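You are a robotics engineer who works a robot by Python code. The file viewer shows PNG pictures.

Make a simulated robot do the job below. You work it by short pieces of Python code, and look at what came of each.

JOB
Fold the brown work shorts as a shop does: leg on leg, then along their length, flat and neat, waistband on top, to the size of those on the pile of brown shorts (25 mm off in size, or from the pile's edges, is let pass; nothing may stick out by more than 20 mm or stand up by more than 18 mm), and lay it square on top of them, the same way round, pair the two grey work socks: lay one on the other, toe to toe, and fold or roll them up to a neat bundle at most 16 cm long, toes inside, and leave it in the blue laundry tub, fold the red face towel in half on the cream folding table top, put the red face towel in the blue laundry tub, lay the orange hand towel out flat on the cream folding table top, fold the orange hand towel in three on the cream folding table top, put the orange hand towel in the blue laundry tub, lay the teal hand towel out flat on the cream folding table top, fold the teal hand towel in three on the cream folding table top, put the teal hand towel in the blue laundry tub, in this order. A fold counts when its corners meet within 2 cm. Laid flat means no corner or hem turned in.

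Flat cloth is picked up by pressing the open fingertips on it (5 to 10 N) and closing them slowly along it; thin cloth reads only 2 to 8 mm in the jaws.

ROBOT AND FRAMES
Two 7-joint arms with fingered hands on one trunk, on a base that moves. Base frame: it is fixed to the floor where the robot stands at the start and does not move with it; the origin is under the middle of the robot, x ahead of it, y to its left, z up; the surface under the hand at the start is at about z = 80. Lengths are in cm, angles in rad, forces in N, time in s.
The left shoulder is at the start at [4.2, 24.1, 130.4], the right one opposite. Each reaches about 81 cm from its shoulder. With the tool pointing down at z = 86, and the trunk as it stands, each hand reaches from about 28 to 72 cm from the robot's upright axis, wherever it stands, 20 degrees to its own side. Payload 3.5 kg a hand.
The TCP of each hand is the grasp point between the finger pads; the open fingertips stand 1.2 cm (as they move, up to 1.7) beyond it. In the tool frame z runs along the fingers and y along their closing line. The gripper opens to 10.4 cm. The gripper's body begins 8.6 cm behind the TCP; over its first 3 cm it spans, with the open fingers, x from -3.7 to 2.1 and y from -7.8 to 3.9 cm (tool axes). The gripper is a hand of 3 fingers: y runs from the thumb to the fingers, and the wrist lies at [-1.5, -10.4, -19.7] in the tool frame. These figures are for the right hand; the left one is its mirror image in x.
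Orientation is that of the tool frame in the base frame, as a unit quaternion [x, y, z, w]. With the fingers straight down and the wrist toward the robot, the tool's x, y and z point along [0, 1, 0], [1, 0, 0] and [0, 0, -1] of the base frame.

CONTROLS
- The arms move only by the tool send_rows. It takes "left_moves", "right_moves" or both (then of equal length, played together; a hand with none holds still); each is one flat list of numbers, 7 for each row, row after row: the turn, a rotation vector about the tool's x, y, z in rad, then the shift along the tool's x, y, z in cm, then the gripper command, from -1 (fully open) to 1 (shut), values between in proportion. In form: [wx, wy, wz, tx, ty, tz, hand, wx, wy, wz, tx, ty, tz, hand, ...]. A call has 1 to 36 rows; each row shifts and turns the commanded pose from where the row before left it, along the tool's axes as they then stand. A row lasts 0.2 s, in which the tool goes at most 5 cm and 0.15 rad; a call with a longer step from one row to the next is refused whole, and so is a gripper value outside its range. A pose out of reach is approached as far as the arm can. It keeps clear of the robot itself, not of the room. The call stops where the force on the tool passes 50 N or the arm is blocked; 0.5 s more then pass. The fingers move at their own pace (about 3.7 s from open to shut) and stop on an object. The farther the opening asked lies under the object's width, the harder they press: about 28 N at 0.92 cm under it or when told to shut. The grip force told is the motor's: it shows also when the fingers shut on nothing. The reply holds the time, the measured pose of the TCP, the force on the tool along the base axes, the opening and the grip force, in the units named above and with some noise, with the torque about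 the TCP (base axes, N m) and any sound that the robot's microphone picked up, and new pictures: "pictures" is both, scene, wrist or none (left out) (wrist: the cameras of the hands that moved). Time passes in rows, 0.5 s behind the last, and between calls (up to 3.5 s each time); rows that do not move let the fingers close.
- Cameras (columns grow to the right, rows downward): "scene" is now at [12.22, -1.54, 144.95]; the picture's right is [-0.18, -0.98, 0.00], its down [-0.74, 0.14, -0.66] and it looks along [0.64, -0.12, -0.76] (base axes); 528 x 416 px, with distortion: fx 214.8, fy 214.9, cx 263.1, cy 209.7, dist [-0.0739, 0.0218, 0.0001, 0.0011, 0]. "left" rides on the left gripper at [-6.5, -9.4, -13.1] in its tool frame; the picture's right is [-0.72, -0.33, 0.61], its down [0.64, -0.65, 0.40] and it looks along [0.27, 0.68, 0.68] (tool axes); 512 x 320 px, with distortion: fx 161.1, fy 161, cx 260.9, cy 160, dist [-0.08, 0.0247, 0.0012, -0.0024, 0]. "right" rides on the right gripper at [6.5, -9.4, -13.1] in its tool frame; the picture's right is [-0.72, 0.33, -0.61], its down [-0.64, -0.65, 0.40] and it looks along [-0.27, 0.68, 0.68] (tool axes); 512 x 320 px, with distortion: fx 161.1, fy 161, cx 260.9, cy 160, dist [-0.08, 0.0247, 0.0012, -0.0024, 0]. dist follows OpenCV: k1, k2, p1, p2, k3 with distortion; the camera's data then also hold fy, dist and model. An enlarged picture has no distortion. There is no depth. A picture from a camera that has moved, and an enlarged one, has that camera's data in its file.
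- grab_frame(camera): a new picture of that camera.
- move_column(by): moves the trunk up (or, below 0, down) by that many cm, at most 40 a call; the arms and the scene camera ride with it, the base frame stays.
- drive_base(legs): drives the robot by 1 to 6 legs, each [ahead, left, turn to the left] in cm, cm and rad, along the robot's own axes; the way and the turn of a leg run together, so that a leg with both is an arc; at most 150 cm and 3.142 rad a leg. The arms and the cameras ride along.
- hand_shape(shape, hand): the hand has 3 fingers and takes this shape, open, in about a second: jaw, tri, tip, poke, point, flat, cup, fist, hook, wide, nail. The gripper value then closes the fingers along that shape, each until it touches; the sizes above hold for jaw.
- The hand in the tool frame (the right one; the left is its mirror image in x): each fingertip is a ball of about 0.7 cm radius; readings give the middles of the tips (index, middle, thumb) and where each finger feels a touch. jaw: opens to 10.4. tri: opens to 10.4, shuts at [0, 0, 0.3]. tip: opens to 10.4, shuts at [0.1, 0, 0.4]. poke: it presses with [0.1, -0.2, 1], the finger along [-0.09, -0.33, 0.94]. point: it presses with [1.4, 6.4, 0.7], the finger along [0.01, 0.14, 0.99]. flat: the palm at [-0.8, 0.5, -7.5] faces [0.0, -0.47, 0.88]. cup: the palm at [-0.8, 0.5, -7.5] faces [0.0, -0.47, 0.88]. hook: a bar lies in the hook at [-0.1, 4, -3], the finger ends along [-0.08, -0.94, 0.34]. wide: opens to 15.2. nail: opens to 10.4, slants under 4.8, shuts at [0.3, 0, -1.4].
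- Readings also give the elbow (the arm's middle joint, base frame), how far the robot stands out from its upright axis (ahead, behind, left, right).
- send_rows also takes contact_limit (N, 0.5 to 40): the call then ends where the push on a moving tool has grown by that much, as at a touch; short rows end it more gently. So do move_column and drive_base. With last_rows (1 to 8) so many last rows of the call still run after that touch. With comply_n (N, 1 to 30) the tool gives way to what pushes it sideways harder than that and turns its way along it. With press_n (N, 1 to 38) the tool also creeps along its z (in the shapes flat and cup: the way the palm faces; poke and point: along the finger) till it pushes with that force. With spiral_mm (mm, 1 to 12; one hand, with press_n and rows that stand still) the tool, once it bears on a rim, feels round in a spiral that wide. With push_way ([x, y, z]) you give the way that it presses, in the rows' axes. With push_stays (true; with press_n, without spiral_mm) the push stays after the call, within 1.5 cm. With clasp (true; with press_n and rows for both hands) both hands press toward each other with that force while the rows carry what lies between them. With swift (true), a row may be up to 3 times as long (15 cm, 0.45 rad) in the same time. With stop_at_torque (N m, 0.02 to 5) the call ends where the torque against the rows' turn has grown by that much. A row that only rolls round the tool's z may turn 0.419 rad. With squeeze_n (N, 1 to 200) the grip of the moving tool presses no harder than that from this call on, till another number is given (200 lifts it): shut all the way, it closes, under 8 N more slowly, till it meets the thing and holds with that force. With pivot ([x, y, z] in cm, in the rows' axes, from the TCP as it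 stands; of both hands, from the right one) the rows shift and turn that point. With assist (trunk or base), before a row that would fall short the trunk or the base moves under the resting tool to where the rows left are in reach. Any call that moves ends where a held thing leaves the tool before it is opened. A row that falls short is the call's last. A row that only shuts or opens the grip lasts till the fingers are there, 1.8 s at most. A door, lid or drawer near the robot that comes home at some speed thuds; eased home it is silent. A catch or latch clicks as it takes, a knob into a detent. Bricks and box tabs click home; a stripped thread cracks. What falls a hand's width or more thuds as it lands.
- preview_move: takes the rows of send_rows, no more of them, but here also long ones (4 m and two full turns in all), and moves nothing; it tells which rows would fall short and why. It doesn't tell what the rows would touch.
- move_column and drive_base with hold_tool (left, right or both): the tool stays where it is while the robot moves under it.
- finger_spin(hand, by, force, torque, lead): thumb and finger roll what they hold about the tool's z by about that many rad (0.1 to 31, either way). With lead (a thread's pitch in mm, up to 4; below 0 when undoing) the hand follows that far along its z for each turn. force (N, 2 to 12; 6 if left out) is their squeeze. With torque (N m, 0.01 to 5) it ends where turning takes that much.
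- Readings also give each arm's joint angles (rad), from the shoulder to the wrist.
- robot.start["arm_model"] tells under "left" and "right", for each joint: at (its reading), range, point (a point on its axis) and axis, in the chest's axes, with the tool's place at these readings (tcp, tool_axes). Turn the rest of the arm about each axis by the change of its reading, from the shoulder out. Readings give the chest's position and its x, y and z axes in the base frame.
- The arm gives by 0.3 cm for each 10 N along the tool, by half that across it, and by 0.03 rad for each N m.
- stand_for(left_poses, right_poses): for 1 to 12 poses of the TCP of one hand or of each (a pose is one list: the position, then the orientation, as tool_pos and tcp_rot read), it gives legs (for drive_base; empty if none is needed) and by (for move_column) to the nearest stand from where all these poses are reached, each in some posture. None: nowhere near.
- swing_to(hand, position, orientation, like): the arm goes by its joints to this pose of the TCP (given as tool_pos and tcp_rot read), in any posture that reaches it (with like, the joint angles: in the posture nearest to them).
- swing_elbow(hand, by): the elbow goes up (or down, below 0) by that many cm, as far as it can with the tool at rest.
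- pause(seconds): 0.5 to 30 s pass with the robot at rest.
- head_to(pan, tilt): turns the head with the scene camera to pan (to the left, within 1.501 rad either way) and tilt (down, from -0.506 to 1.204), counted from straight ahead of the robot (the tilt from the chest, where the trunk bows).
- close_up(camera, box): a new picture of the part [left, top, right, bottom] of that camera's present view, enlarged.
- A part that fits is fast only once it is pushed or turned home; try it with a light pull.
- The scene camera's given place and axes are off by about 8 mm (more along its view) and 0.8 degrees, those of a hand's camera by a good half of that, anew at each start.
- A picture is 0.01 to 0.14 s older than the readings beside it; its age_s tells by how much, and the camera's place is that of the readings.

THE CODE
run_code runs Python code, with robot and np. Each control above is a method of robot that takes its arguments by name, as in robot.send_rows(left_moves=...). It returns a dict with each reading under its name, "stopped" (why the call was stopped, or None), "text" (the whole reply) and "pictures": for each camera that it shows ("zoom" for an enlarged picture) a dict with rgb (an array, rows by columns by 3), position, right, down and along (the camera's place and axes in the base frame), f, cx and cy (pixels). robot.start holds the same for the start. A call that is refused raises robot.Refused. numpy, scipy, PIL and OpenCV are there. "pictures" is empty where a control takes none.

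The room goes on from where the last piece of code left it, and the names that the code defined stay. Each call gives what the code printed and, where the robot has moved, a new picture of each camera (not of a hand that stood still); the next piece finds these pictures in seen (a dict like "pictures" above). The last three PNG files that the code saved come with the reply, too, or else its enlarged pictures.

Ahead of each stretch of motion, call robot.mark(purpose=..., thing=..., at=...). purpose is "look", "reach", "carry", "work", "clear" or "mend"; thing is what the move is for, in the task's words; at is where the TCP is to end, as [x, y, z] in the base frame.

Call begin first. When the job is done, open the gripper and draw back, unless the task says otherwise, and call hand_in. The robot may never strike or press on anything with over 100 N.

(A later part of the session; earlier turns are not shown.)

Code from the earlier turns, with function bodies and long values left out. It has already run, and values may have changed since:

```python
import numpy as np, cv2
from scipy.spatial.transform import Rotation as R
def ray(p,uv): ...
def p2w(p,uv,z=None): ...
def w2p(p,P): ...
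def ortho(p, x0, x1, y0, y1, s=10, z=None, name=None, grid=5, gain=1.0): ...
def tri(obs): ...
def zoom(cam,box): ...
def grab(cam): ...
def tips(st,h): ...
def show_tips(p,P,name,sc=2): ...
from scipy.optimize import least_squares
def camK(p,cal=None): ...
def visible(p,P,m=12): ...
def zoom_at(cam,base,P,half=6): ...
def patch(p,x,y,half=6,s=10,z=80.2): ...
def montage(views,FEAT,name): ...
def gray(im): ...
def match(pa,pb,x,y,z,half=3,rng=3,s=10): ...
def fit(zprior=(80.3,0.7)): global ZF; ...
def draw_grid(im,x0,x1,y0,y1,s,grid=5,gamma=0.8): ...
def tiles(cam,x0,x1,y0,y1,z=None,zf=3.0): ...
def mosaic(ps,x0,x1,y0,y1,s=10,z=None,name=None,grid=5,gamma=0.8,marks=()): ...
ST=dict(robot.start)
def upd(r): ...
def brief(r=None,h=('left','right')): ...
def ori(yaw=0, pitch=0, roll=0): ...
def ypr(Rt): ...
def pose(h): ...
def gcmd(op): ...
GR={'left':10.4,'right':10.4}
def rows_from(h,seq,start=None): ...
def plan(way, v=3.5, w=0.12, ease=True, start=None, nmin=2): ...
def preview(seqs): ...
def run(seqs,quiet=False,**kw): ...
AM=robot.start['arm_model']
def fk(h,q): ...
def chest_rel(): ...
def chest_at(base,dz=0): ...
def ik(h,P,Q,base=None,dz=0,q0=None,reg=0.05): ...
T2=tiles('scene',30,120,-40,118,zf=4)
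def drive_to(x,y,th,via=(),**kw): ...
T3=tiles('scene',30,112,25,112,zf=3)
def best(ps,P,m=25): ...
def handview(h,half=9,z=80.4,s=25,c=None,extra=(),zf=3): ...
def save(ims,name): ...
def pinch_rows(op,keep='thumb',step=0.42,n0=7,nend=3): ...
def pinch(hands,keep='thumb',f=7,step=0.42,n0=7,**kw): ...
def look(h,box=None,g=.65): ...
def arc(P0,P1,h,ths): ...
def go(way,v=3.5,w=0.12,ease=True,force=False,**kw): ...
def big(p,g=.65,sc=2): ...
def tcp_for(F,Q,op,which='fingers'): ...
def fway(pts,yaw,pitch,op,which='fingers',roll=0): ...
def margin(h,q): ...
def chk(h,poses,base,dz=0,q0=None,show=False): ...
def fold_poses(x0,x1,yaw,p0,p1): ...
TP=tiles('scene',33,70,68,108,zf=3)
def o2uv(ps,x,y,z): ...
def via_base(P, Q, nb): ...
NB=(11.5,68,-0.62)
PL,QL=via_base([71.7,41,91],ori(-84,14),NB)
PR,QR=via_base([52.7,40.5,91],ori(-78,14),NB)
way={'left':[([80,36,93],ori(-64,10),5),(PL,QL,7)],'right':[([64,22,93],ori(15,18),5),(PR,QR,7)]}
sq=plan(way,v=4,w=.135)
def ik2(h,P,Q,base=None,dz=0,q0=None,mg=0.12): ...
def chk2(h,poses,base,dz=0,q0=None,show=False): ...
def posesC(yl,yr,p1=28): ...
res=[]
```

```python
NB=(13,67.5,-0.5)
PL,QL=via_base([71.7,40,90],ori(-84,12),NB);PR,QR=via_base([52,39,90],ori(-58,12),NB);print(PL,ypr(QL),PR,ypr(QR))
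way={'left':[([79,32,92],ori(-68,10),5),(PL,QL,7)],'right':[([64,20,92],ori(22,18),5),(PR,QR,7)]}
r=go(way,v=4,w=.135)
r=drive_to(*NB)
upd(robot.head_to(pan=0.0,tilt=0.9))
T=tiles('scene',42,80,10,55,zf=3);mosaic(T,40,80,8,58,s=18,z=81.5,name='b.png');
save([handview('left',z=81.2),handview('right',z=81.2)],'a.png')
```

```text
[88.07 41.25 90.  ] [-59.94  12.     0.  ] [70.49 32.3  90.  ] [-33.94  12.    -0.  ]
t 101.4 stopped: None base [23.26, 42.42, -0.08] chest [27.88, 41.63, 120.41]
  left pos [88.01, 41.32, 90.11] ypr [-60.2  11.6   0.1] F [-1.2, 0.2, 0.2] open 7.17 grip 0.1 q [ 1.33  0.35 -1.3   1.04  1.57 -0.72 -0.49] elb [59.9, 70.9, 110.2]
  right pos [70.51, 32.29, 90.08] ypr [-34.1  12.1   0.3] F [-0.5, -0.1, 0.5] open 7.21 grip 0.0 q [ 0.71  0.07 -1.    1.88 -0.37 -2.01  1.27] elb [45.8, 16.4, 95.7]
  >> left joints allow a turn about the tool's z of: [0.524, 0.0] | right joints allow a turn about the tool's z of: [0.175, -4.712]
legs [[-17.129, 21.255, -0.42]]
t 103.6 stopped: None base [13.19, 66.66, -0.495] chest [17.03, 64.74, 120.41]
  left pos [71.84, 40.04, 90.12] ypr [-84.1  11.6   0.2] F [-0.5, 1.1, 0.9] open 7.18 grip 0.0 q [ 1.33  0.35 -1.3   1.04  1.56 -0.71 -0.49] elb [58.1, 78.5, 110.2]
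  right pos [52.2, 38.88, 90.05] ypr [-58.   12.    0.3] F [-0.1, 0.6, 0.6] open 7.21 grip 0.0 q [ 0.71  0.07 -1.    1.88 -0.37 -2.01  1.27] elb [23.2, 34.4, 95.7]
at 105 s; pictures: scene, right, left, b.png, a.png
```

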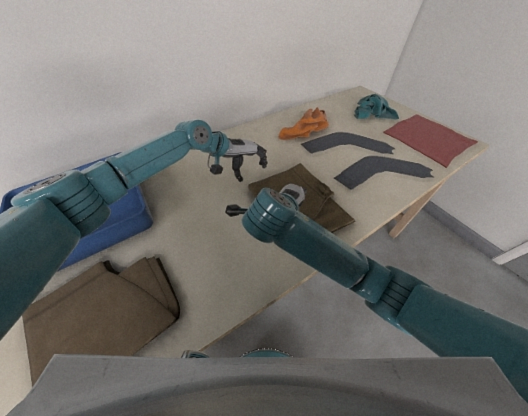

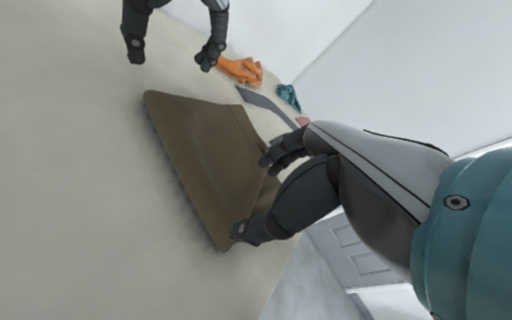

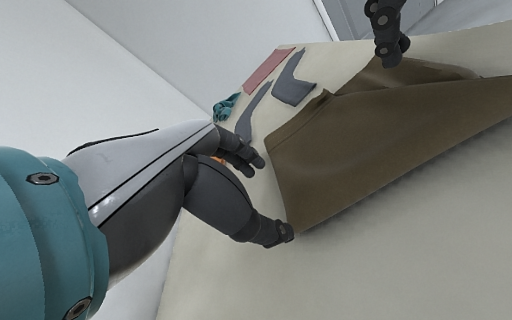

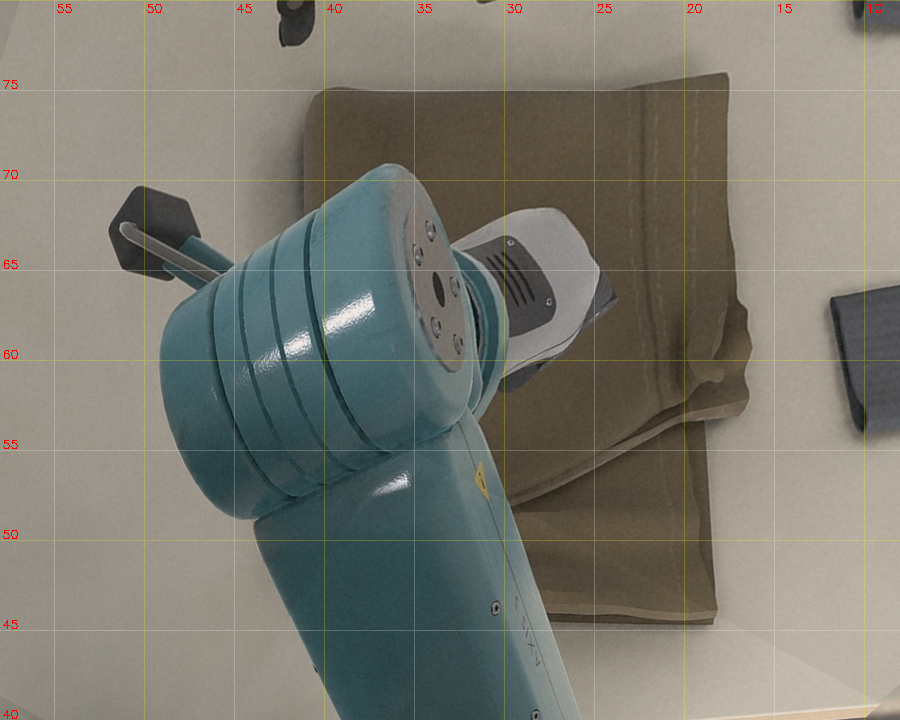

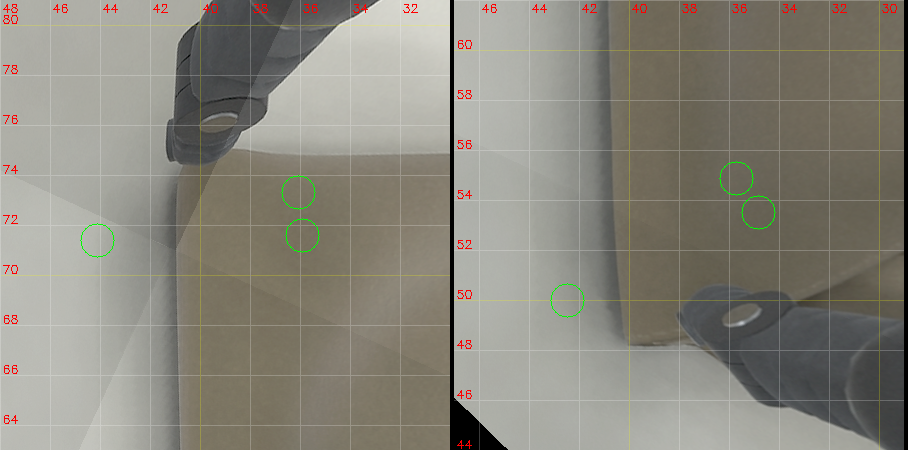

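```python
r=go({'left':[([71.1,38.5,85],ori(-86,10),7),([71.1,38.5,82.6],ori(-86,10),7)],'right':[([52.9,38.6,85],ori(-58,10),7),([52.9,38.6,82.6],ori(-58,10),7)]},v=1.6)
def still(hands,n=6,**kw):
    r=upd(robot.send_rows(**{h+'_moves':[0,0,0,0,0,0,gcmd(GR[h])]*n for h in hands},**kw));brief(h=hands);return r
still(['left','right'],6,press_n=3.5,squeeze_n=14)
print(tips(ST,'left'),tips(ST,'right'))
save([look('left'),look('right')],'a.png')
```

```text
t 106.6 stopped: None base [13.18, 66.71, -0.495] chest [17.01, 64.77, 120.41]
  left pos [71.06, 38.49, 82.6] ypr [-85.9  10.1  -0. ] F [-0.5, 0.9, 1.1] open 7.18 grip 0.1 q [ 1.22  0.16 -1.23  0.72  1.64 -0.69 -0.79] elb [55.2, 74.0, 107.0]
  right pos [52.9, 38.6, 82.61] ypr [-58.   10.2  -0.2] F [-0.1, 0.4, 0.6] open 7.21 grip 0.1 q [ 0.62  0.08 -1.01  1.7  -0.38 -1.81  1.36] elb [21.0, 35.3, 94.2]
  >> left joints allow a turn about the tool's z of: [0.0, 0.0] | right joints allow a turn about the tool's z of: [0.524, -4.538]
t 108.1 stopped: None base [13.18, 66.71, -0.495] chest [17.0, 64.78, 120.41]
  left pos [71.02, 38.42, 82.21] ypr [-85.9  10.1  -0. ] F [-0.5, 0.8, 0.9] open 7.18 grip 0.1 q [ 1.22  0.15 -1.23  0.7   1.64 -0.69 -0.81] elb [55.0, 73.7, 106.9]
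  right pos [52.96, 38.51, 81.99] ypr [-58.1  10.1  -0.1] F [-0.2, 0.1, 3.2] open 7.21 grip 0.0 q [ 0.61  0.08 -1.01  1.68 -0.38 -1.78  1.37] elb [20.8, 35.3, 94.1]
  >> right_touch: [-, -, [0.41, -4.81, 1.07]] | left joints allow a turn about the tool's z of: [0.0, 0.0] | right joints allow a turn about the tool's z of: [0.698, -4.538]
[[70.67 34.25 82.51]
 [72.39 34.35 82.6 ]
 [70.71 42.51 81.22]] [[55.66 35.28 82.3 ]
 [54.27 34.4  82.31]
 [50.72 42.1  80.94]]
at 108 s; pictures: scene, right, left, a.png
```

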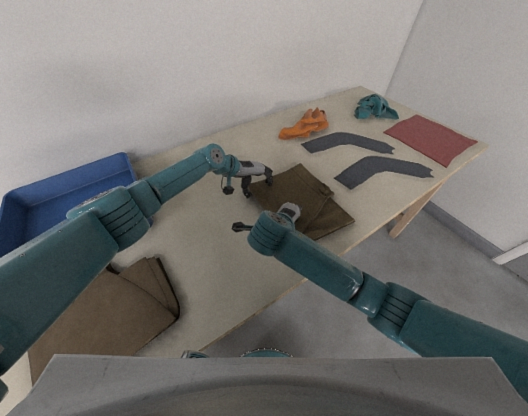

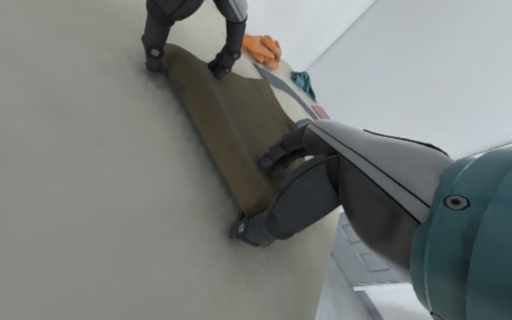

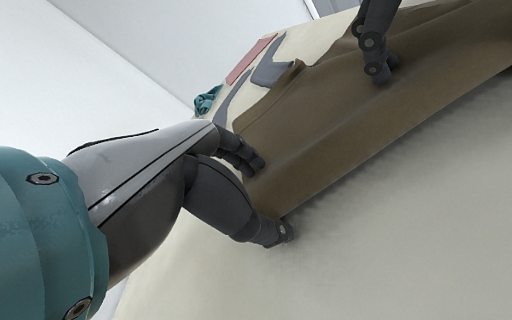

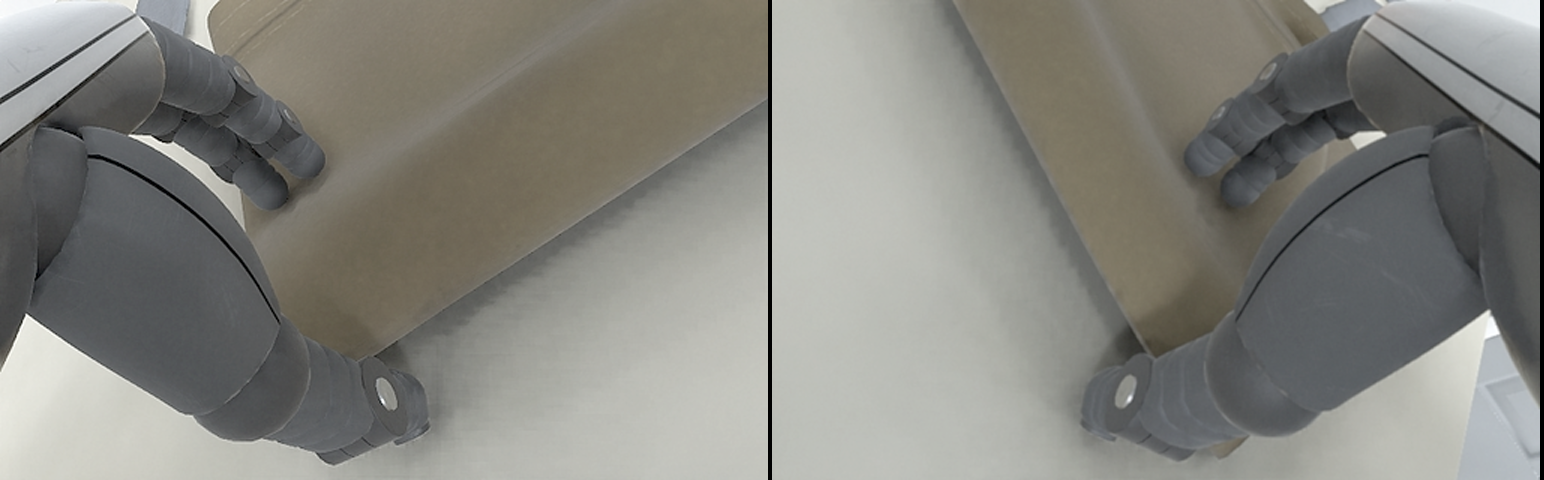

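```python
TAB=80.07
def scoop_seq(h,yaw,op0,hf,step=0.42,pmax=26,n0=2,nend=3,adv=0.0):
    F=tips(ST,h)[:2].mean(0);p0,Q0=pose(h);Fx=(Q0.inv().apply(F-p0))[0];out=[]
    n=int(np.ceil(op0/step));ops=[op0]*n0+[op0*(1-(i+1)/n) for i in range(n)]+[0]*nend
    for op in ops:
        oe=max(op,0.9);d=oe+1.45;pt=min(pmax,np.degrees(np.arcsin(min(1,(hf-0.18)/d))));Q=ori(yaw,pt)
        Ft=np.array([F[0],F[1],TAB+0.7+hf])+ori(yaw).apply([0,adv*(1-op/op0),0])
        out.append((Ft-Q.apply([Fx,oe/2+0.72,0.36]),Q,op))
    return out
sq={'left':scoop_seq('left',-86,7,1.1),'right':scoop_seq('right',-58,7,1.1)}
preview(sq)
r=run(sq,press_n=5)
print(tips(ST,'left'),tips(ST,'right'))
save([look('left',[170,60,430,260]),look('right',[100,60,360,260])],'a.png')
```

```text
preview: every row is in reach
left fingertips at the last pose, as now bent (base frame): [[71.0, 31.5, 83.0], [72.7, 31.6, 83.0], [71.1, 39.4, 79.8]]
right fingertips at the last pose, as now bent (base frame): [[57.2, 32.9, 82.9], [55.7, 32.0, 82.9], [52.5, 39.2, 79.7]]
t 112.7 stopped: None base [13.18, 66.71, -0.495] chest [16.96, 64.83, 120.41]
  left pos [71.25, 35.62, 81.77] ypr [-86.1  22.8  -0.3] F [-1.7, 3.7, 4.2] open 1.76 grip 13.8 q [ 1.13  0.04 -0.95  0.47  1.86 -0.65 -1.31] elb [52.8, 71.3, 105.2]
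  right pos [54.52, 36.12, 81.72] ypr [-57.8  23.    0.3] F [-0.8, 2.7, 4.3] open 1.45 grip 14.0 q [ 0.61  0.1  -1.09  1.6  -0.58 -1.69  1.46] elb [20.4, 34.9, 94.0]
  >> left joints allow a turn about the tool's z of: [0.0, 0.0] | right joints allow a turn about the tool's z of: [0.698, -4.712]
[[70.85 34.12 82.05]
 [72.4  34.08 82.12]
 [71.01 36.57 81.25]] [[55.62 35.37 81.84]
 [54.44 34.3  81.99]
 [54.33 36.81 81.31]]
at 113 s; pictures: scene, right, left, a.png
```

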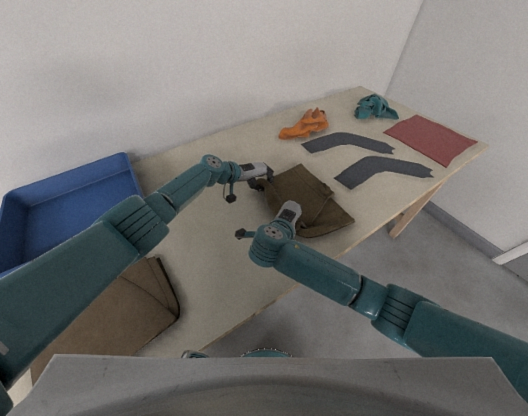

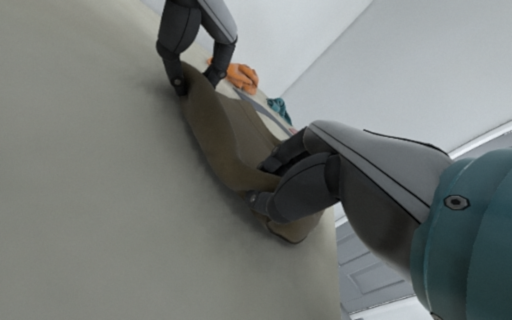

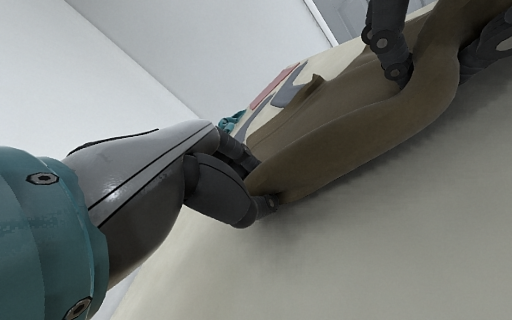

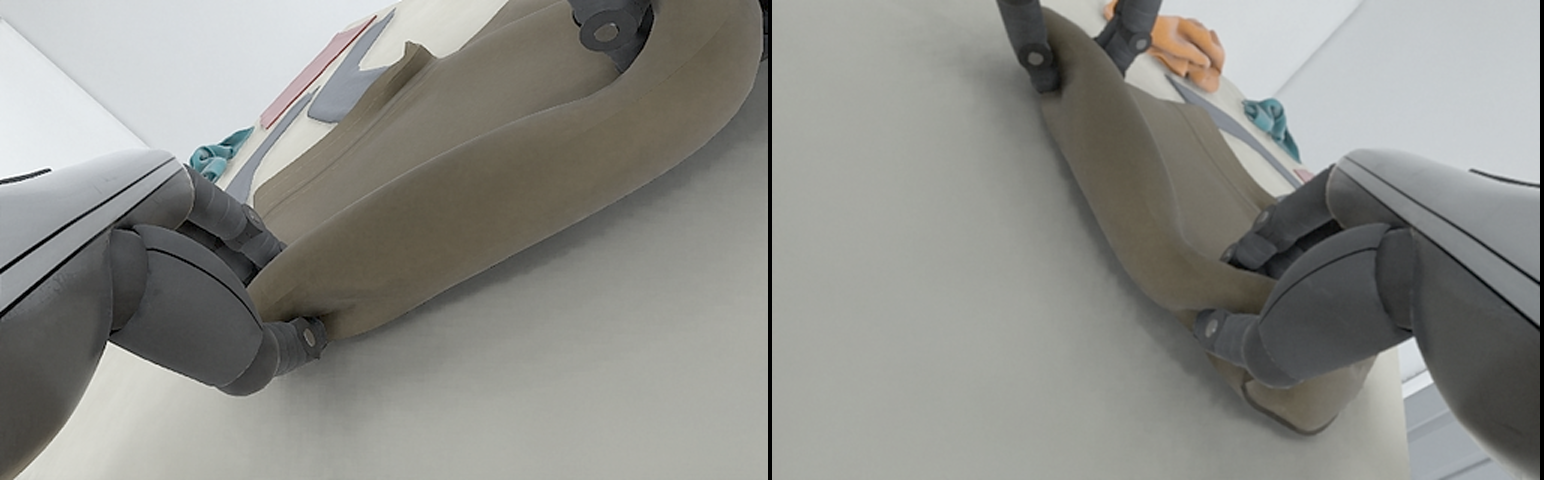

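```python
robot.mark(purpose='carry',thing='brown work shorts',at=[44,98.7,85])
pl,pr=pose('left')[0],pose('right')[0];M0=(pl+pr)/2;OFF={'left':pl-M0,'right':pr-M0};YAW0={'left':-86,'right':-58}
for h in OFF: OFF[h][2]=0
def pair(lst):
    # lst of (M, turn in degrees, pitch)
    return {h:[(np.array(M,float)+R.from_euler('z',a,degrees=True).apply(OFF[h]),ori(YAW0[h]+a,pt),0) for M,a,pt in lst] for h in OFF}
r=go(pair([(M0+[0,-1,3],0,23),(M0+[.5,-4,9],2,20),(M0+[1.5,-5,16],6,18)]),v=1.8)
upd(robot.move_column(by=10));brief()
g=grab('scene');c=w2p(g,(pose('left')[0]+pose('right')[0])/2-[0,0,10])[0]
save([big(zoom('scene',[c[0]-70,c[1]-55,c[0]+70,c[1]+55]),sc=1.5)],'b.png')
save([look('left',[170,20,512,320]),look('right',[0,20,350,320])],'a.png')
```

```text
t 115.7 stopped: None base [12.7, 66.97, -0.498] chest [17.03, 64.76, 120.38]
  left pos [72.74, 31.39, 97.57] ypr [-79.9  18.3   0.4] F [-1.4, 0.8, -1.1] open 1.69 grip 13.8 q [ 1.45  0.1  -1.24  0.76  1.55 -0.68 -0.47] elb [56.4, 71.2, 113.5]
  right pos [56.06, 30.11, 97.51] ypr [-52.4  17.7  -0.2] F [-0.1, 0.9, -0.6] open 1.33 grip 14.4 q [ 0.86  0.19 -0.83  1.9  -0.24 -1.89  1.05] elb [24.5, 29.3, 99.1]
  >> left joints allow a turn about the tool's z of: [0.0, 0.0] | right joints allow a turn about the tool's z of: [0.698, -4.363]
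t 117.9 stopped: None base [12.7, 66.96, -0.498] chest [14.86, 65.91, 130.6]
  left pos [72.5, 31.45, 107.46] ypr [-80.1  18.3   0.3] F [-0.8, 1.1, -1.1] open 1.69 grip 14.5 q [ 1.36 -0.2  -0.23  0.28  0.87 -0.86 -0.91] elb [50.5, 66.3, 125.4]
  right pos [56.08, 30.07, 107.46] ypr [-52.4  18.   -0. ] F [-0.6, 0.8, -0.6] open 1.32 grip 13.9 q [ 0.61 -0.11 -0.49  1.79 -0.57 -1.66  0.7 ] elb [22.8, 39.5, 106.3]
at 120 s; pictures: scene, right, left, b.png, a.png
```

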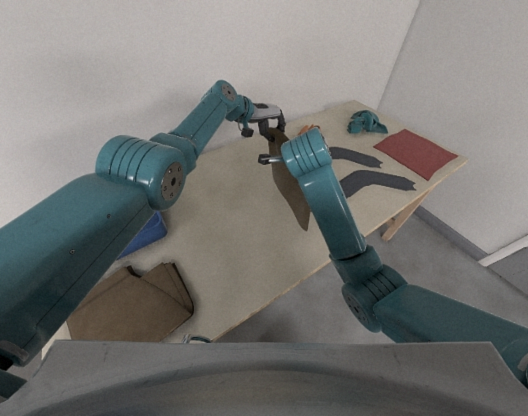

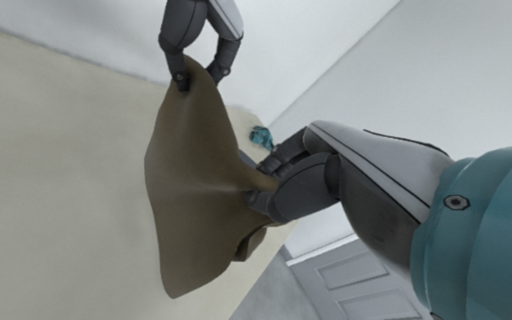

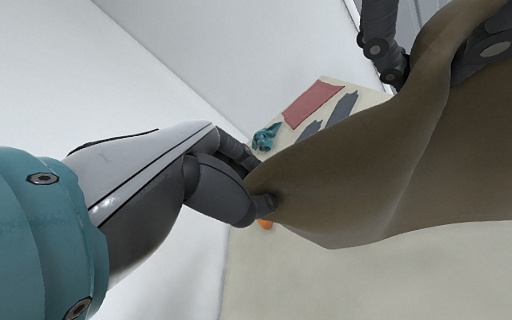

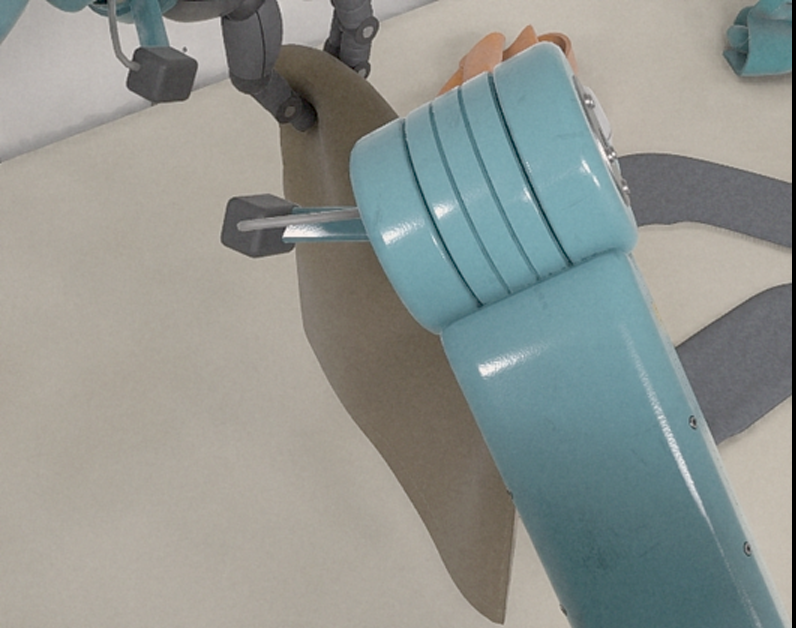

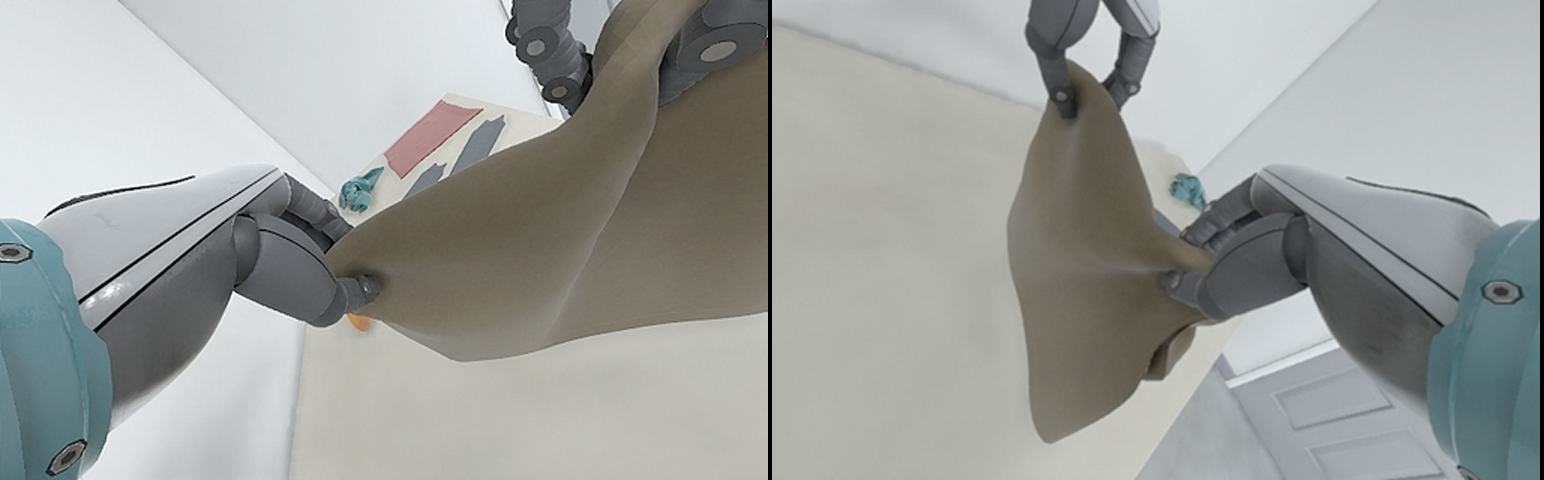

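```python
OFF={'left':np.array([8.6,0.25,0]),'right':np.array([-8.6,-0.25,0])};YAW0={'left':-88.3,'right':-86}
w1=pair([([64,33.5,108.8],20,19),([63.7,39.3,110],52,20)])
w1['right'][0]=(w1['right'][0][0],ori(-48,19),0)
r=go(w1,v=2.2,w=.08)
NB=(-1,76,0.33)
cb=ST['robot x, y, heading'];M=(pose('left')[0]+pose('right')[0])/2
print('M after',R.from_euler('z',NB[2]-cb[2]).apply(M-[cb[0],cb[1],0])+[NB[0],NB[1],0])
r=drive_to(*NB)
TQ=tiles('scene',30,72,66,112,zf=3);mosaic(TQ,30,74,66,112,s=18,z=82.2,name='b.png');
g=grab('scene');c=w2p(g,(pose('left')[0]+pose('right')[0])/2-[0,0,10])[0]
save([big(zoom('scene',[c[0]-70,c[1]-55,c[0]+70,c[1]+55]),sc=1.5)],'c.png')
```

```text
t 122.8 stopped: None base [12.7, 66.96, -0.498] chest [14.91, 65.91, 130.59]
  left pos [68.94, 46.2, 110.1] ypr [-36.2  19.9   0.1] F [-1.2, -0.6, 0.0] open 1.61 grip 14.0 q [ 0.82  0.22 -0.64  1.79  0.12 -1.4   0.59] elb [49.9, 80.0, 110.3]
  right pos [58.63, 32.37, 110.01] ypr [-33.8  19.7   0. ] F [-0.2, 1.7, -0.2] open 1.27 grip 14.1 q [ 0.8   0.17 -0.72  1.85 -0.09 -1.61  0.79] elb [22.8, 30.5, 109.8]
  >> left joints allow a turn about the tool's z of: [2.443, -1.745] | right joints allow a turn about the tool's z of: [1.222, -3.142]
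M after [ 53.94  94.91 110.06]
legs [[-14.83, 8.088, 0.828]]
t 126.0 stopped: None base [-0.84, 76.18, 0.328] chest [1.31, 76.77, 130.59]
  left pos [52.37, 103.28, 110.15] ypr [11.3 20.   0.1] F [-0.4, -0.7, -0.2] open 1.22 grip 14.2 q [ 0.82  0.22 -0.64  1.79  0.12 -1.4   0.58] elb [14.6, 112.1, 110.3]
  right pos [55.58, 86.35, 110.03] ypr [13.7 19.8  0. ] F [-1.2, 1.7, -0.2] open 1.27 grip 14.0 q [ 0.8   0.17 -0.72  1.85 -0.09 -1.61  0.79] elb [32.8, 58.6, 109.8]
at 129 s; pictures: scene, right, left, b.png, c.png
```

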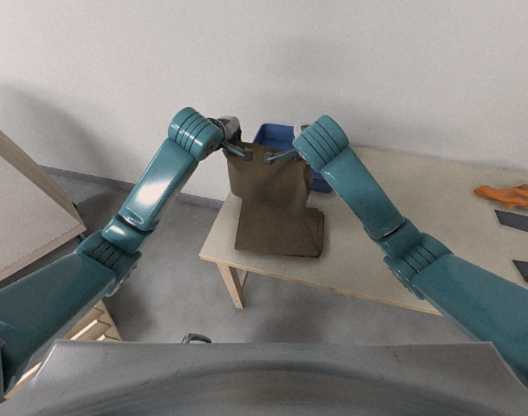

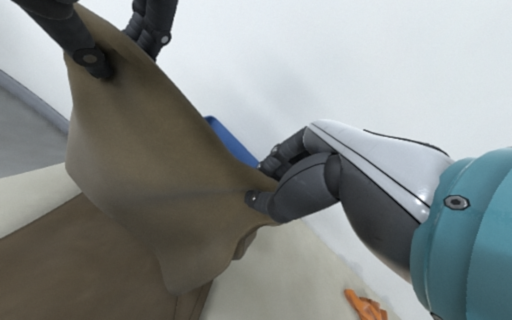

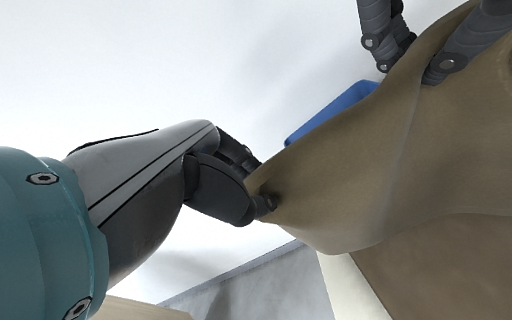

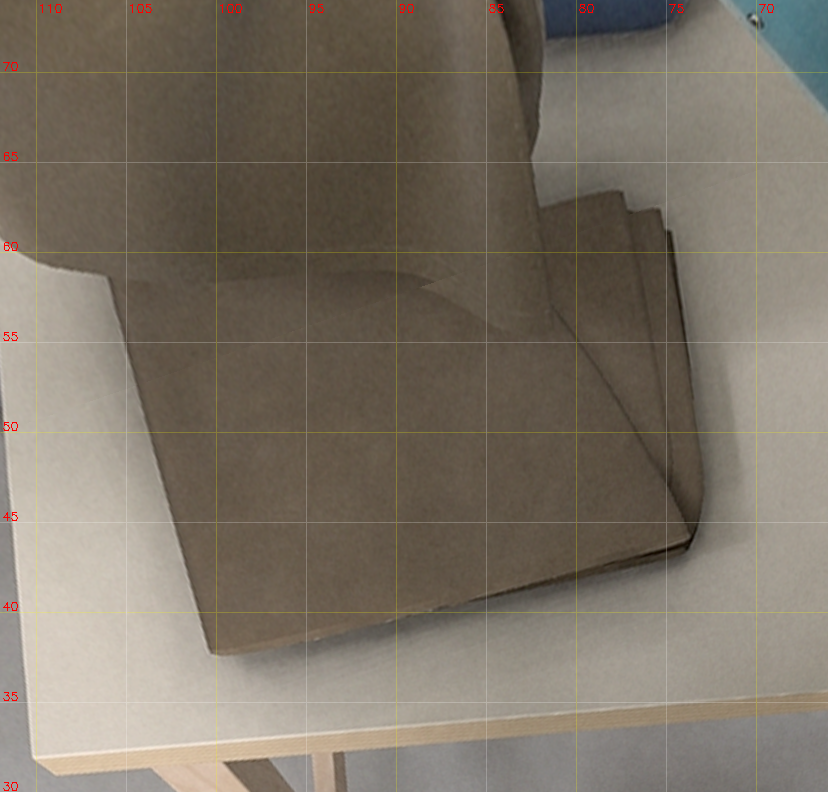

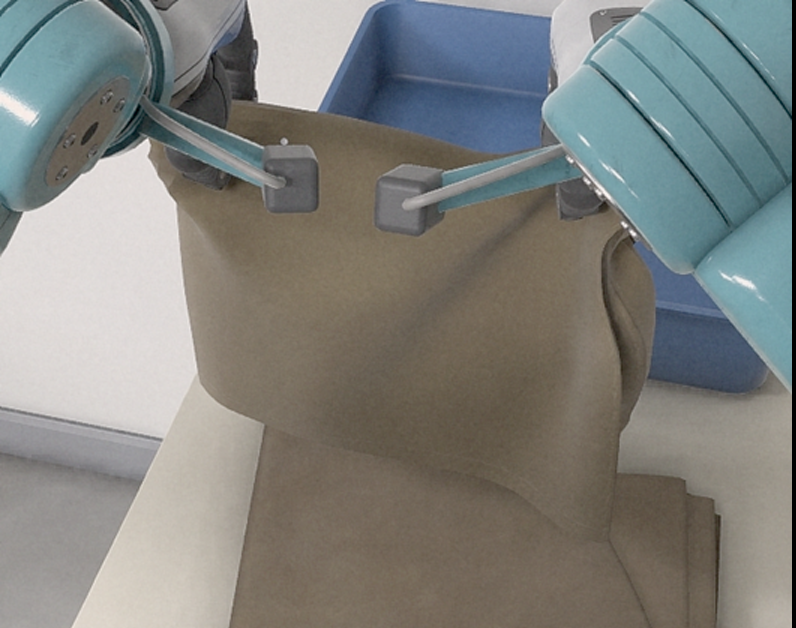

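```python
zA=zoom('scene',[215,130,335,225]);zB=zoom('right',[40,130,300,320]);zC=zoom('left',[250,130,512,320])
save([big(zA,sc=2)],'a.png');save([big(zB,sc=2)],'b.png');save([big(zC,sc=2)],'c.png')
```

```text
at 129 s; pictures: a.png, b.png, c.png
```

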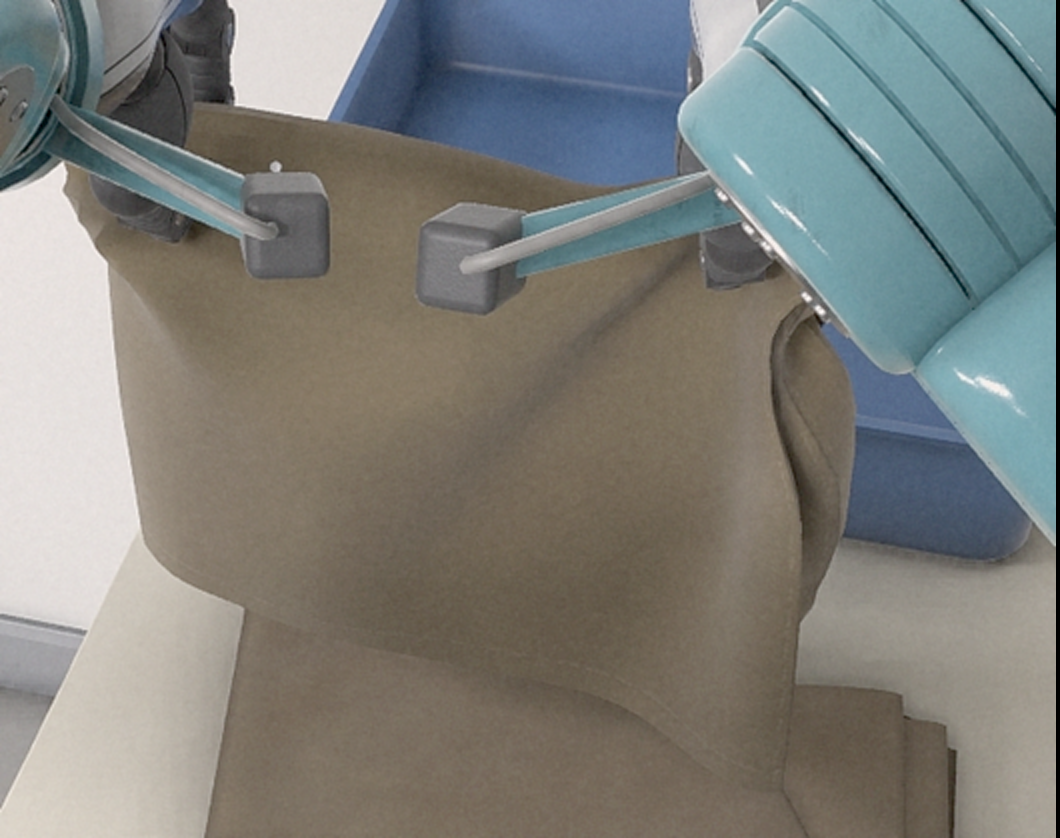

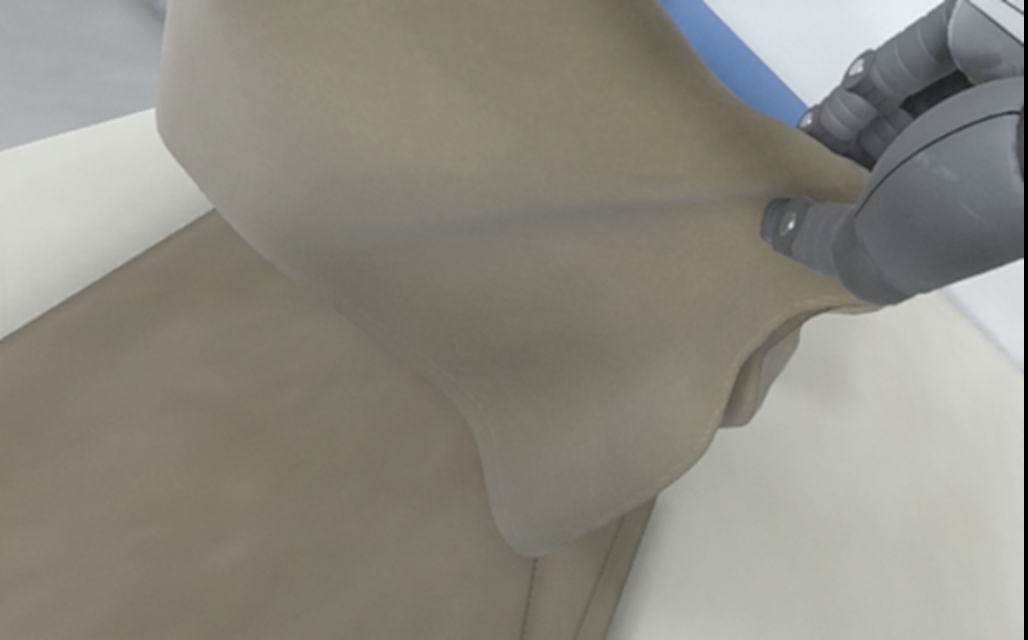

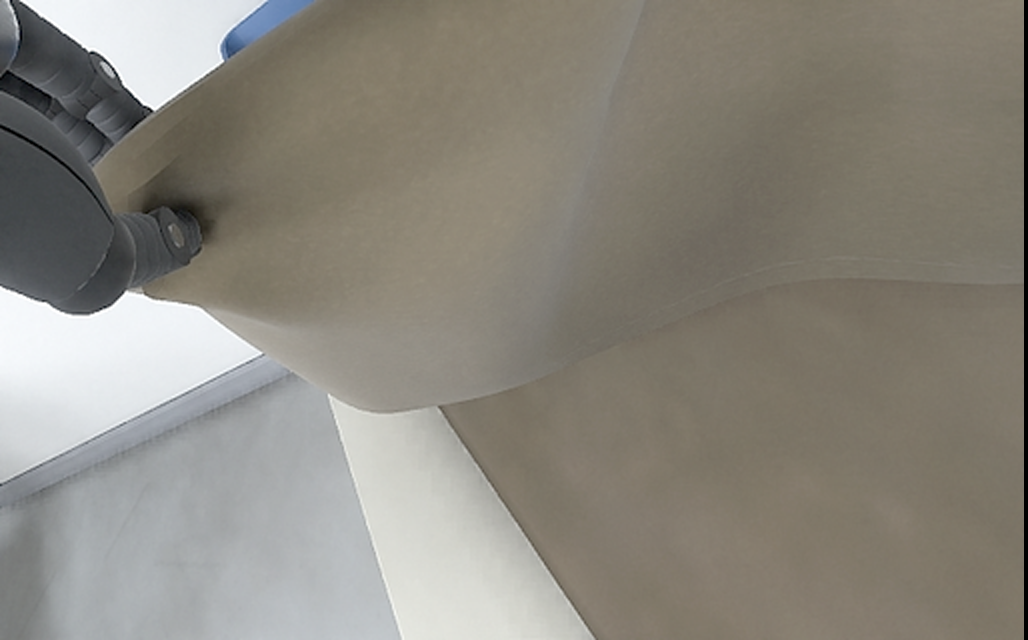

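```python
O=np.array([38.0,101.3]);AU=np.radians(12.6);U=np.array([np.cos(AU),np.sin(AU)]);V=np.array([-np.sin(AU),np.cos(AU)])
def uv_(P): d=np.array(P)[:2]-O;return np.array([d@U,d@V,P[2]])
def W_(u,v,z): return np.r_[O+u*U+v*V,z]
for n,o in {'outer':[(zA,(385,393.5)),(zB,(265,277.5))],'left':[(zA,(75,277.5)),(zB,(80,67.5)),(zC,(185,205))],'mid':[(zA,(302,347)),(zB,(235,210)),(zC,(405,140))]}.items():
    X,e=tri(o);print(n,X,uv_(X),e)
print(uv_(pose('left')[0]),uv_(pose('right')[0]))
for n,o in {'creaseL':[o2uv(T3,37.9,101.2,82.6),o2uv(TQ,37.8,100.3,82.2),o2uv(T2,37.7,100.0,82.6)],'hemA':[o2uv(T2,62.7,76.2,82.6),o2uv(TP,62.2,76.2,82.6),o2uv(TQ,63.3,77.5,82.2)],'hemB':[o2uv(T2,61.6,73.3,82.6),o2uv(TP,62.3,74.6,82.6),o2uv(TQ,62.3,75.3,82.2)],'creaseR':[o2uv(TP,44,72.8,82.6),o2uv(TQ,43.9,73.7,82.2),o2uv(T2,43.8,72.3,82.6)]}.items():
    X,e=tri(o);print(n,X,uv_(X),e)
```

```text
outer [53.32 81.41 86.79] [ 10.61 -22.75  86.79] [0.11, 0.11]
left [ 54.14 107.06  89.35] [17.01  2.1  89.35] [0.67, 0.58, 0.15]
mid [54.58 88.22 88.4 ] [ 13.33 -16.38  88.4 ] [0.4, 0.31, 0.09]
[ 14.46  -1.2  110.15] [ 13.9  -18.42 110.03]
creaseL [ 37.76 100.42  82.67] [-0.43 -0.81 82.67] [0.52, 0.28, 0.27]
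hemA [63.26 77.27 81.71] [ 19.41 -28.96  81.71] [0.21, 0.6, 0.42]
hemB [62.96 75.29 81.28] [ 18.69 -30.83  81.28] [0.17, 0.18, 0.1]
creaseR [44.27 73.57 81.55] [  0.07 -28.43  81.55] [0.14, 0.07, 0.13]
at 129 s; pictures: none, as the robot has not moved
```

```python
A=11.0+90-1.5+1.5 # turn of the pair
A=100.5
path=[(21,-13.1,109.3,22),(27,-13.1,106.8,26),(27,-13.1,104.3,28),(24,-13.1,102.2,30),(20.5,-13.1,99,32),(16,-13.1,94.3,35),(12,-13.1,90,38),(8.5,-13.1,86.6,42)]
w=pair([(W_(u,v,z),A,pt) for u,v,z,pt in path])
r=go(w,v=1.7,w=.08)
TQ2=tiles('scene',30,72,66,112,zf=3);mosaic(TQ2,30,74,66,112,s=18,z=82.8,name='b.png');
save([look('left',[170,20,512,320]),look('right',[0,20,400,320])],'a.png')
```

```text
t 134.5 stopped: None base [-0.85, 76.18, 0.328] chest [1.33, 76.75, 130.59]
  left pos [47.34, 98.71, 86.59] ypr [12.1 41.7 -0.2] F [-0.1, -1.2, 2.9] open 1.17 grip 13.9 q [ 0.25  0.18 -0.79  1.41 -1.18 -0.61  1.56] elb [1.3, 105.9, 101.3]
  right pos [51.01, 81.97, 86.53] ypr [14.8 42.1 -0.1] F [-1.8, 1.2, 1.1] open 1.27 grip 13.8 q [ 0.2   0.26 -0.83  1.51 -1.18 -0.84  1.61] elb [18.4, 51.3, 101.3]
  >> left joints allow a turn about the tool's z of: [5.585, -0.524] | right joints allow a turn about the tool's z of: [0.698, -2.094]
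at 135 s; pictures: scene, right, left, b.png, a.png
```

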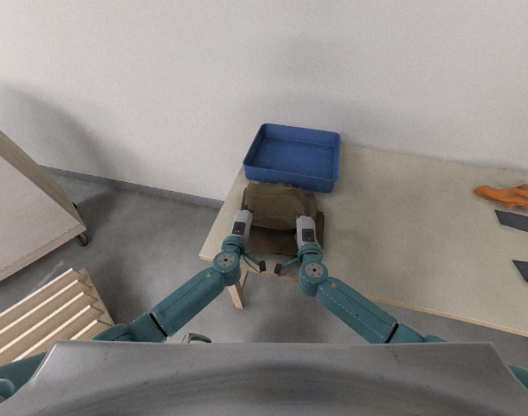

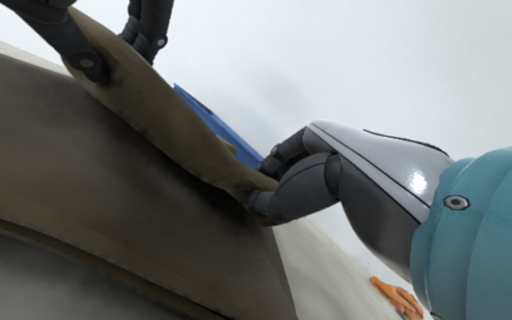

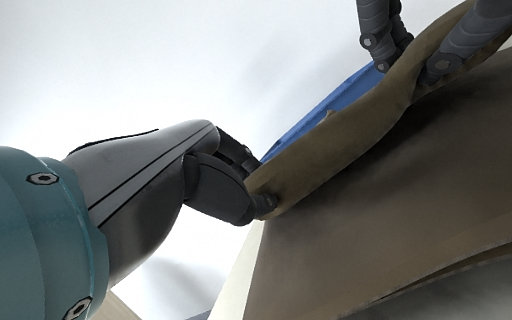

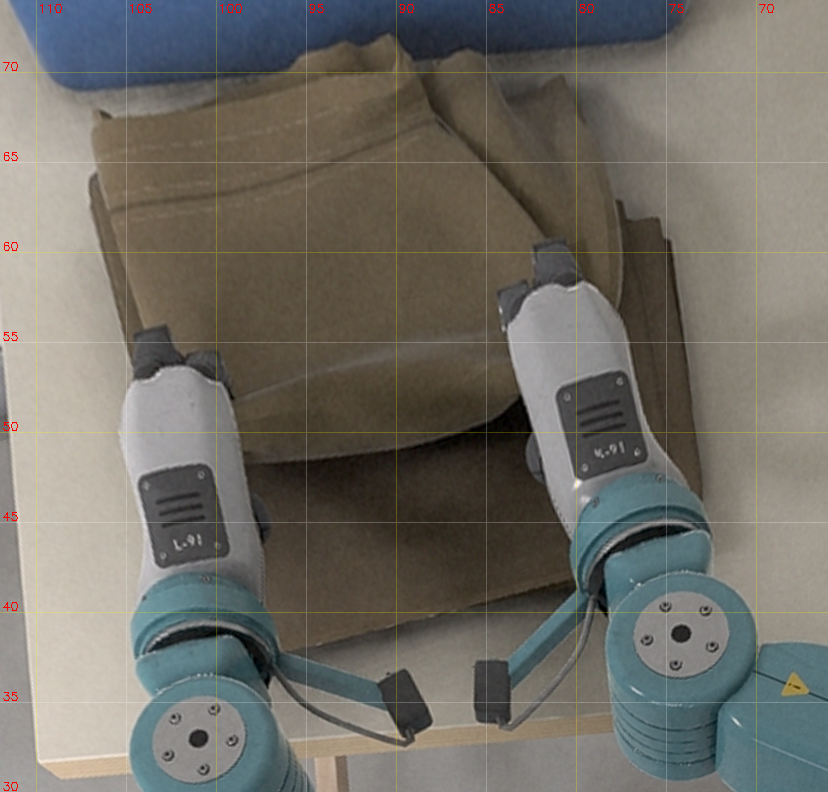

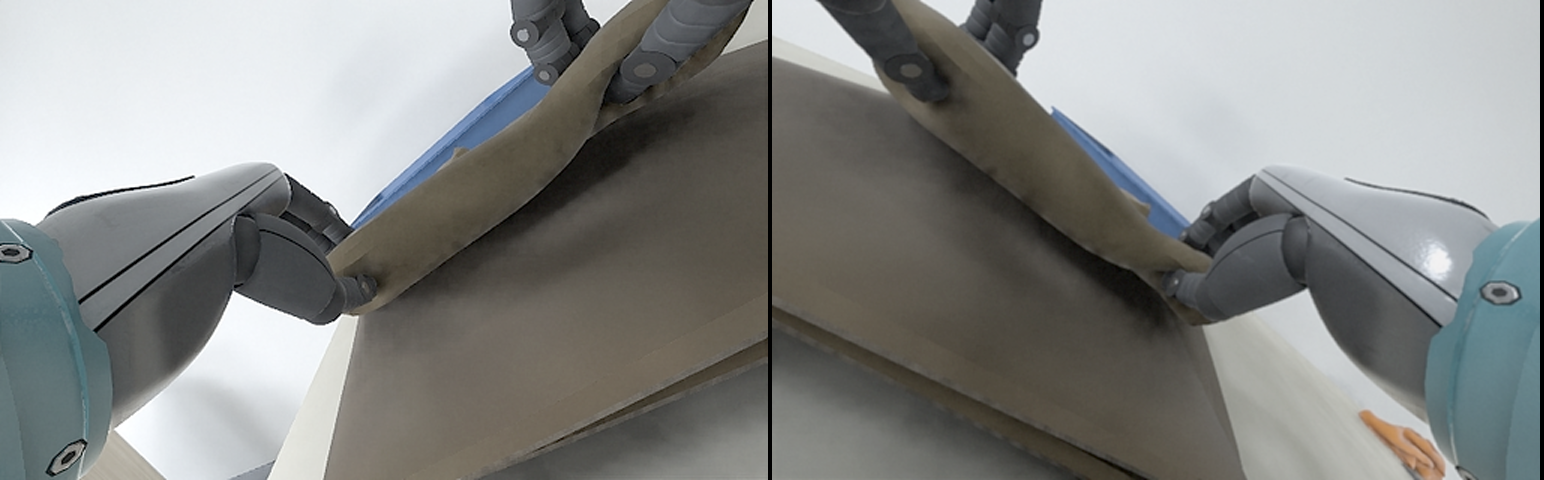

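```python
save([big(zoom('scene',[238,172,330,245]),sc=2.4,g=.6)],'a.png')
```

```text
at 135 s; pictures: a.png
```

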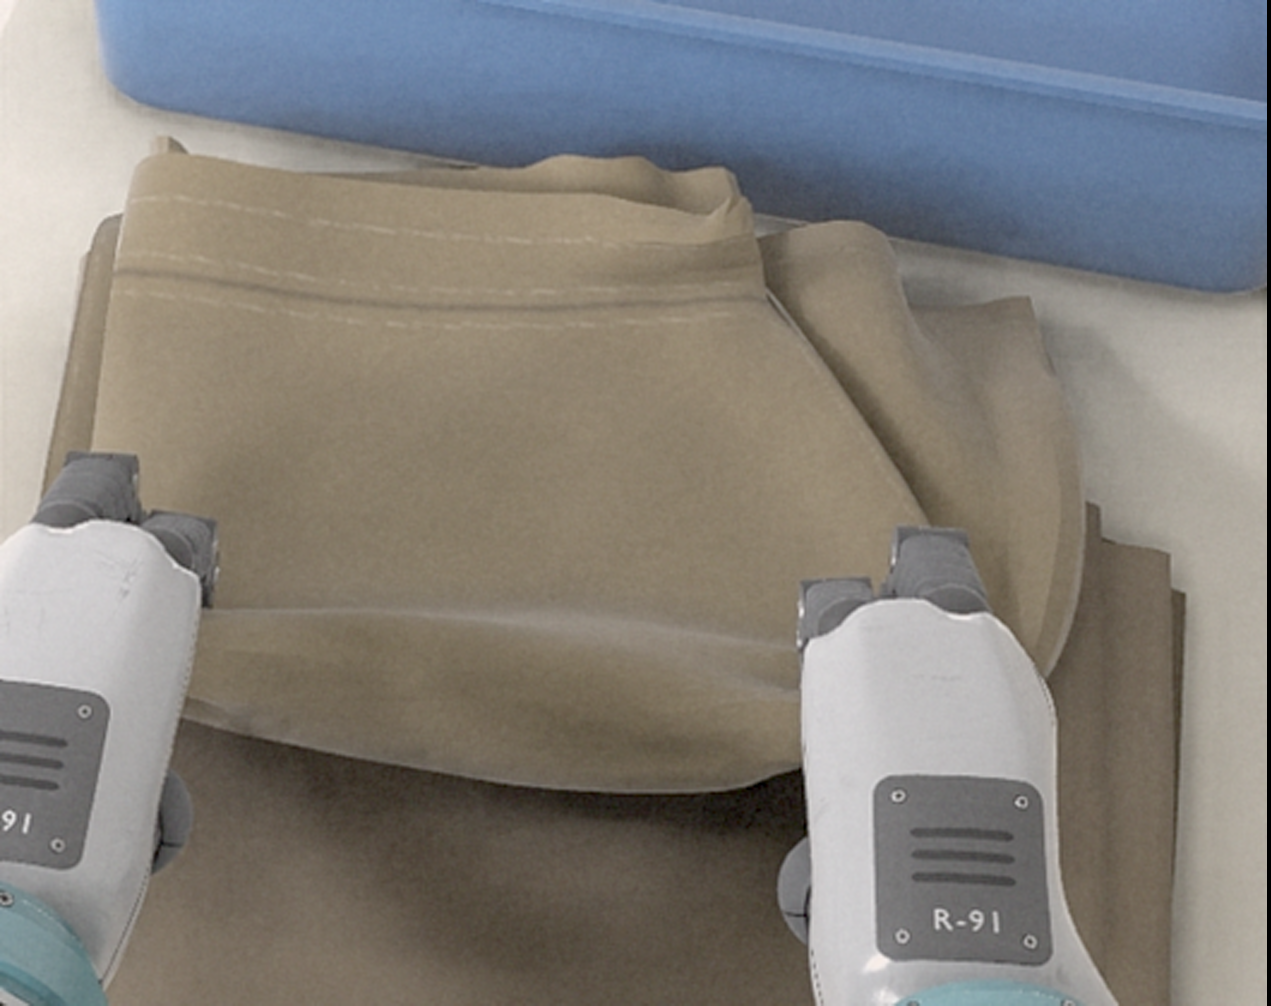

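```python
w=pair([(W_(4.6,-13.0,84.7),A,44)])
r=go(w,v=0.8,w=.06)
TQ2=tiles('scene',30,72,66,112,zf=3);mosaic(TQ2,30,74,66,112,s=18,z=83.3,name='b.png');
save([look('left',[170,20,512,320]),look('right',[0,20,400,320])],'a.png')
```

```text
t 136.5 stopped: None base [-0.85, 76.18, 0.328] chest [1.33, 76.75, 130.58]
  left pos [43.59, 98.01, 84.83] ypr [12.  44.5  0.2] F [1.9, -1.2, 7.0] open 1.16 grip 14.3 q [ 0.16  0.22 -0.83  1.42 -1.42 -0.65  1.77] elb [-1.6, 105.8, 100.8]
  right pos [47.13, 81.23, 84.79] ypr [14.3 43.9  0. ] F [-0.3, 2.4, 3.3] open 1.28 grip 14.2 q [ 0.12  0.27 -0.89  1.5  -1.33 -0.92  1.74] elb [16.4, 50.3, 101.0]
  >> left_touch: [-, -, [-0.19, -1.26, 1.14]] | left joints allow a turn about the tool's z of: [2.094, -0.698] | right joints allow a turn about the tool's z of: [0.698, -2.443]
at 137 s; pictures: scene, right, left, b.png, a.png
```

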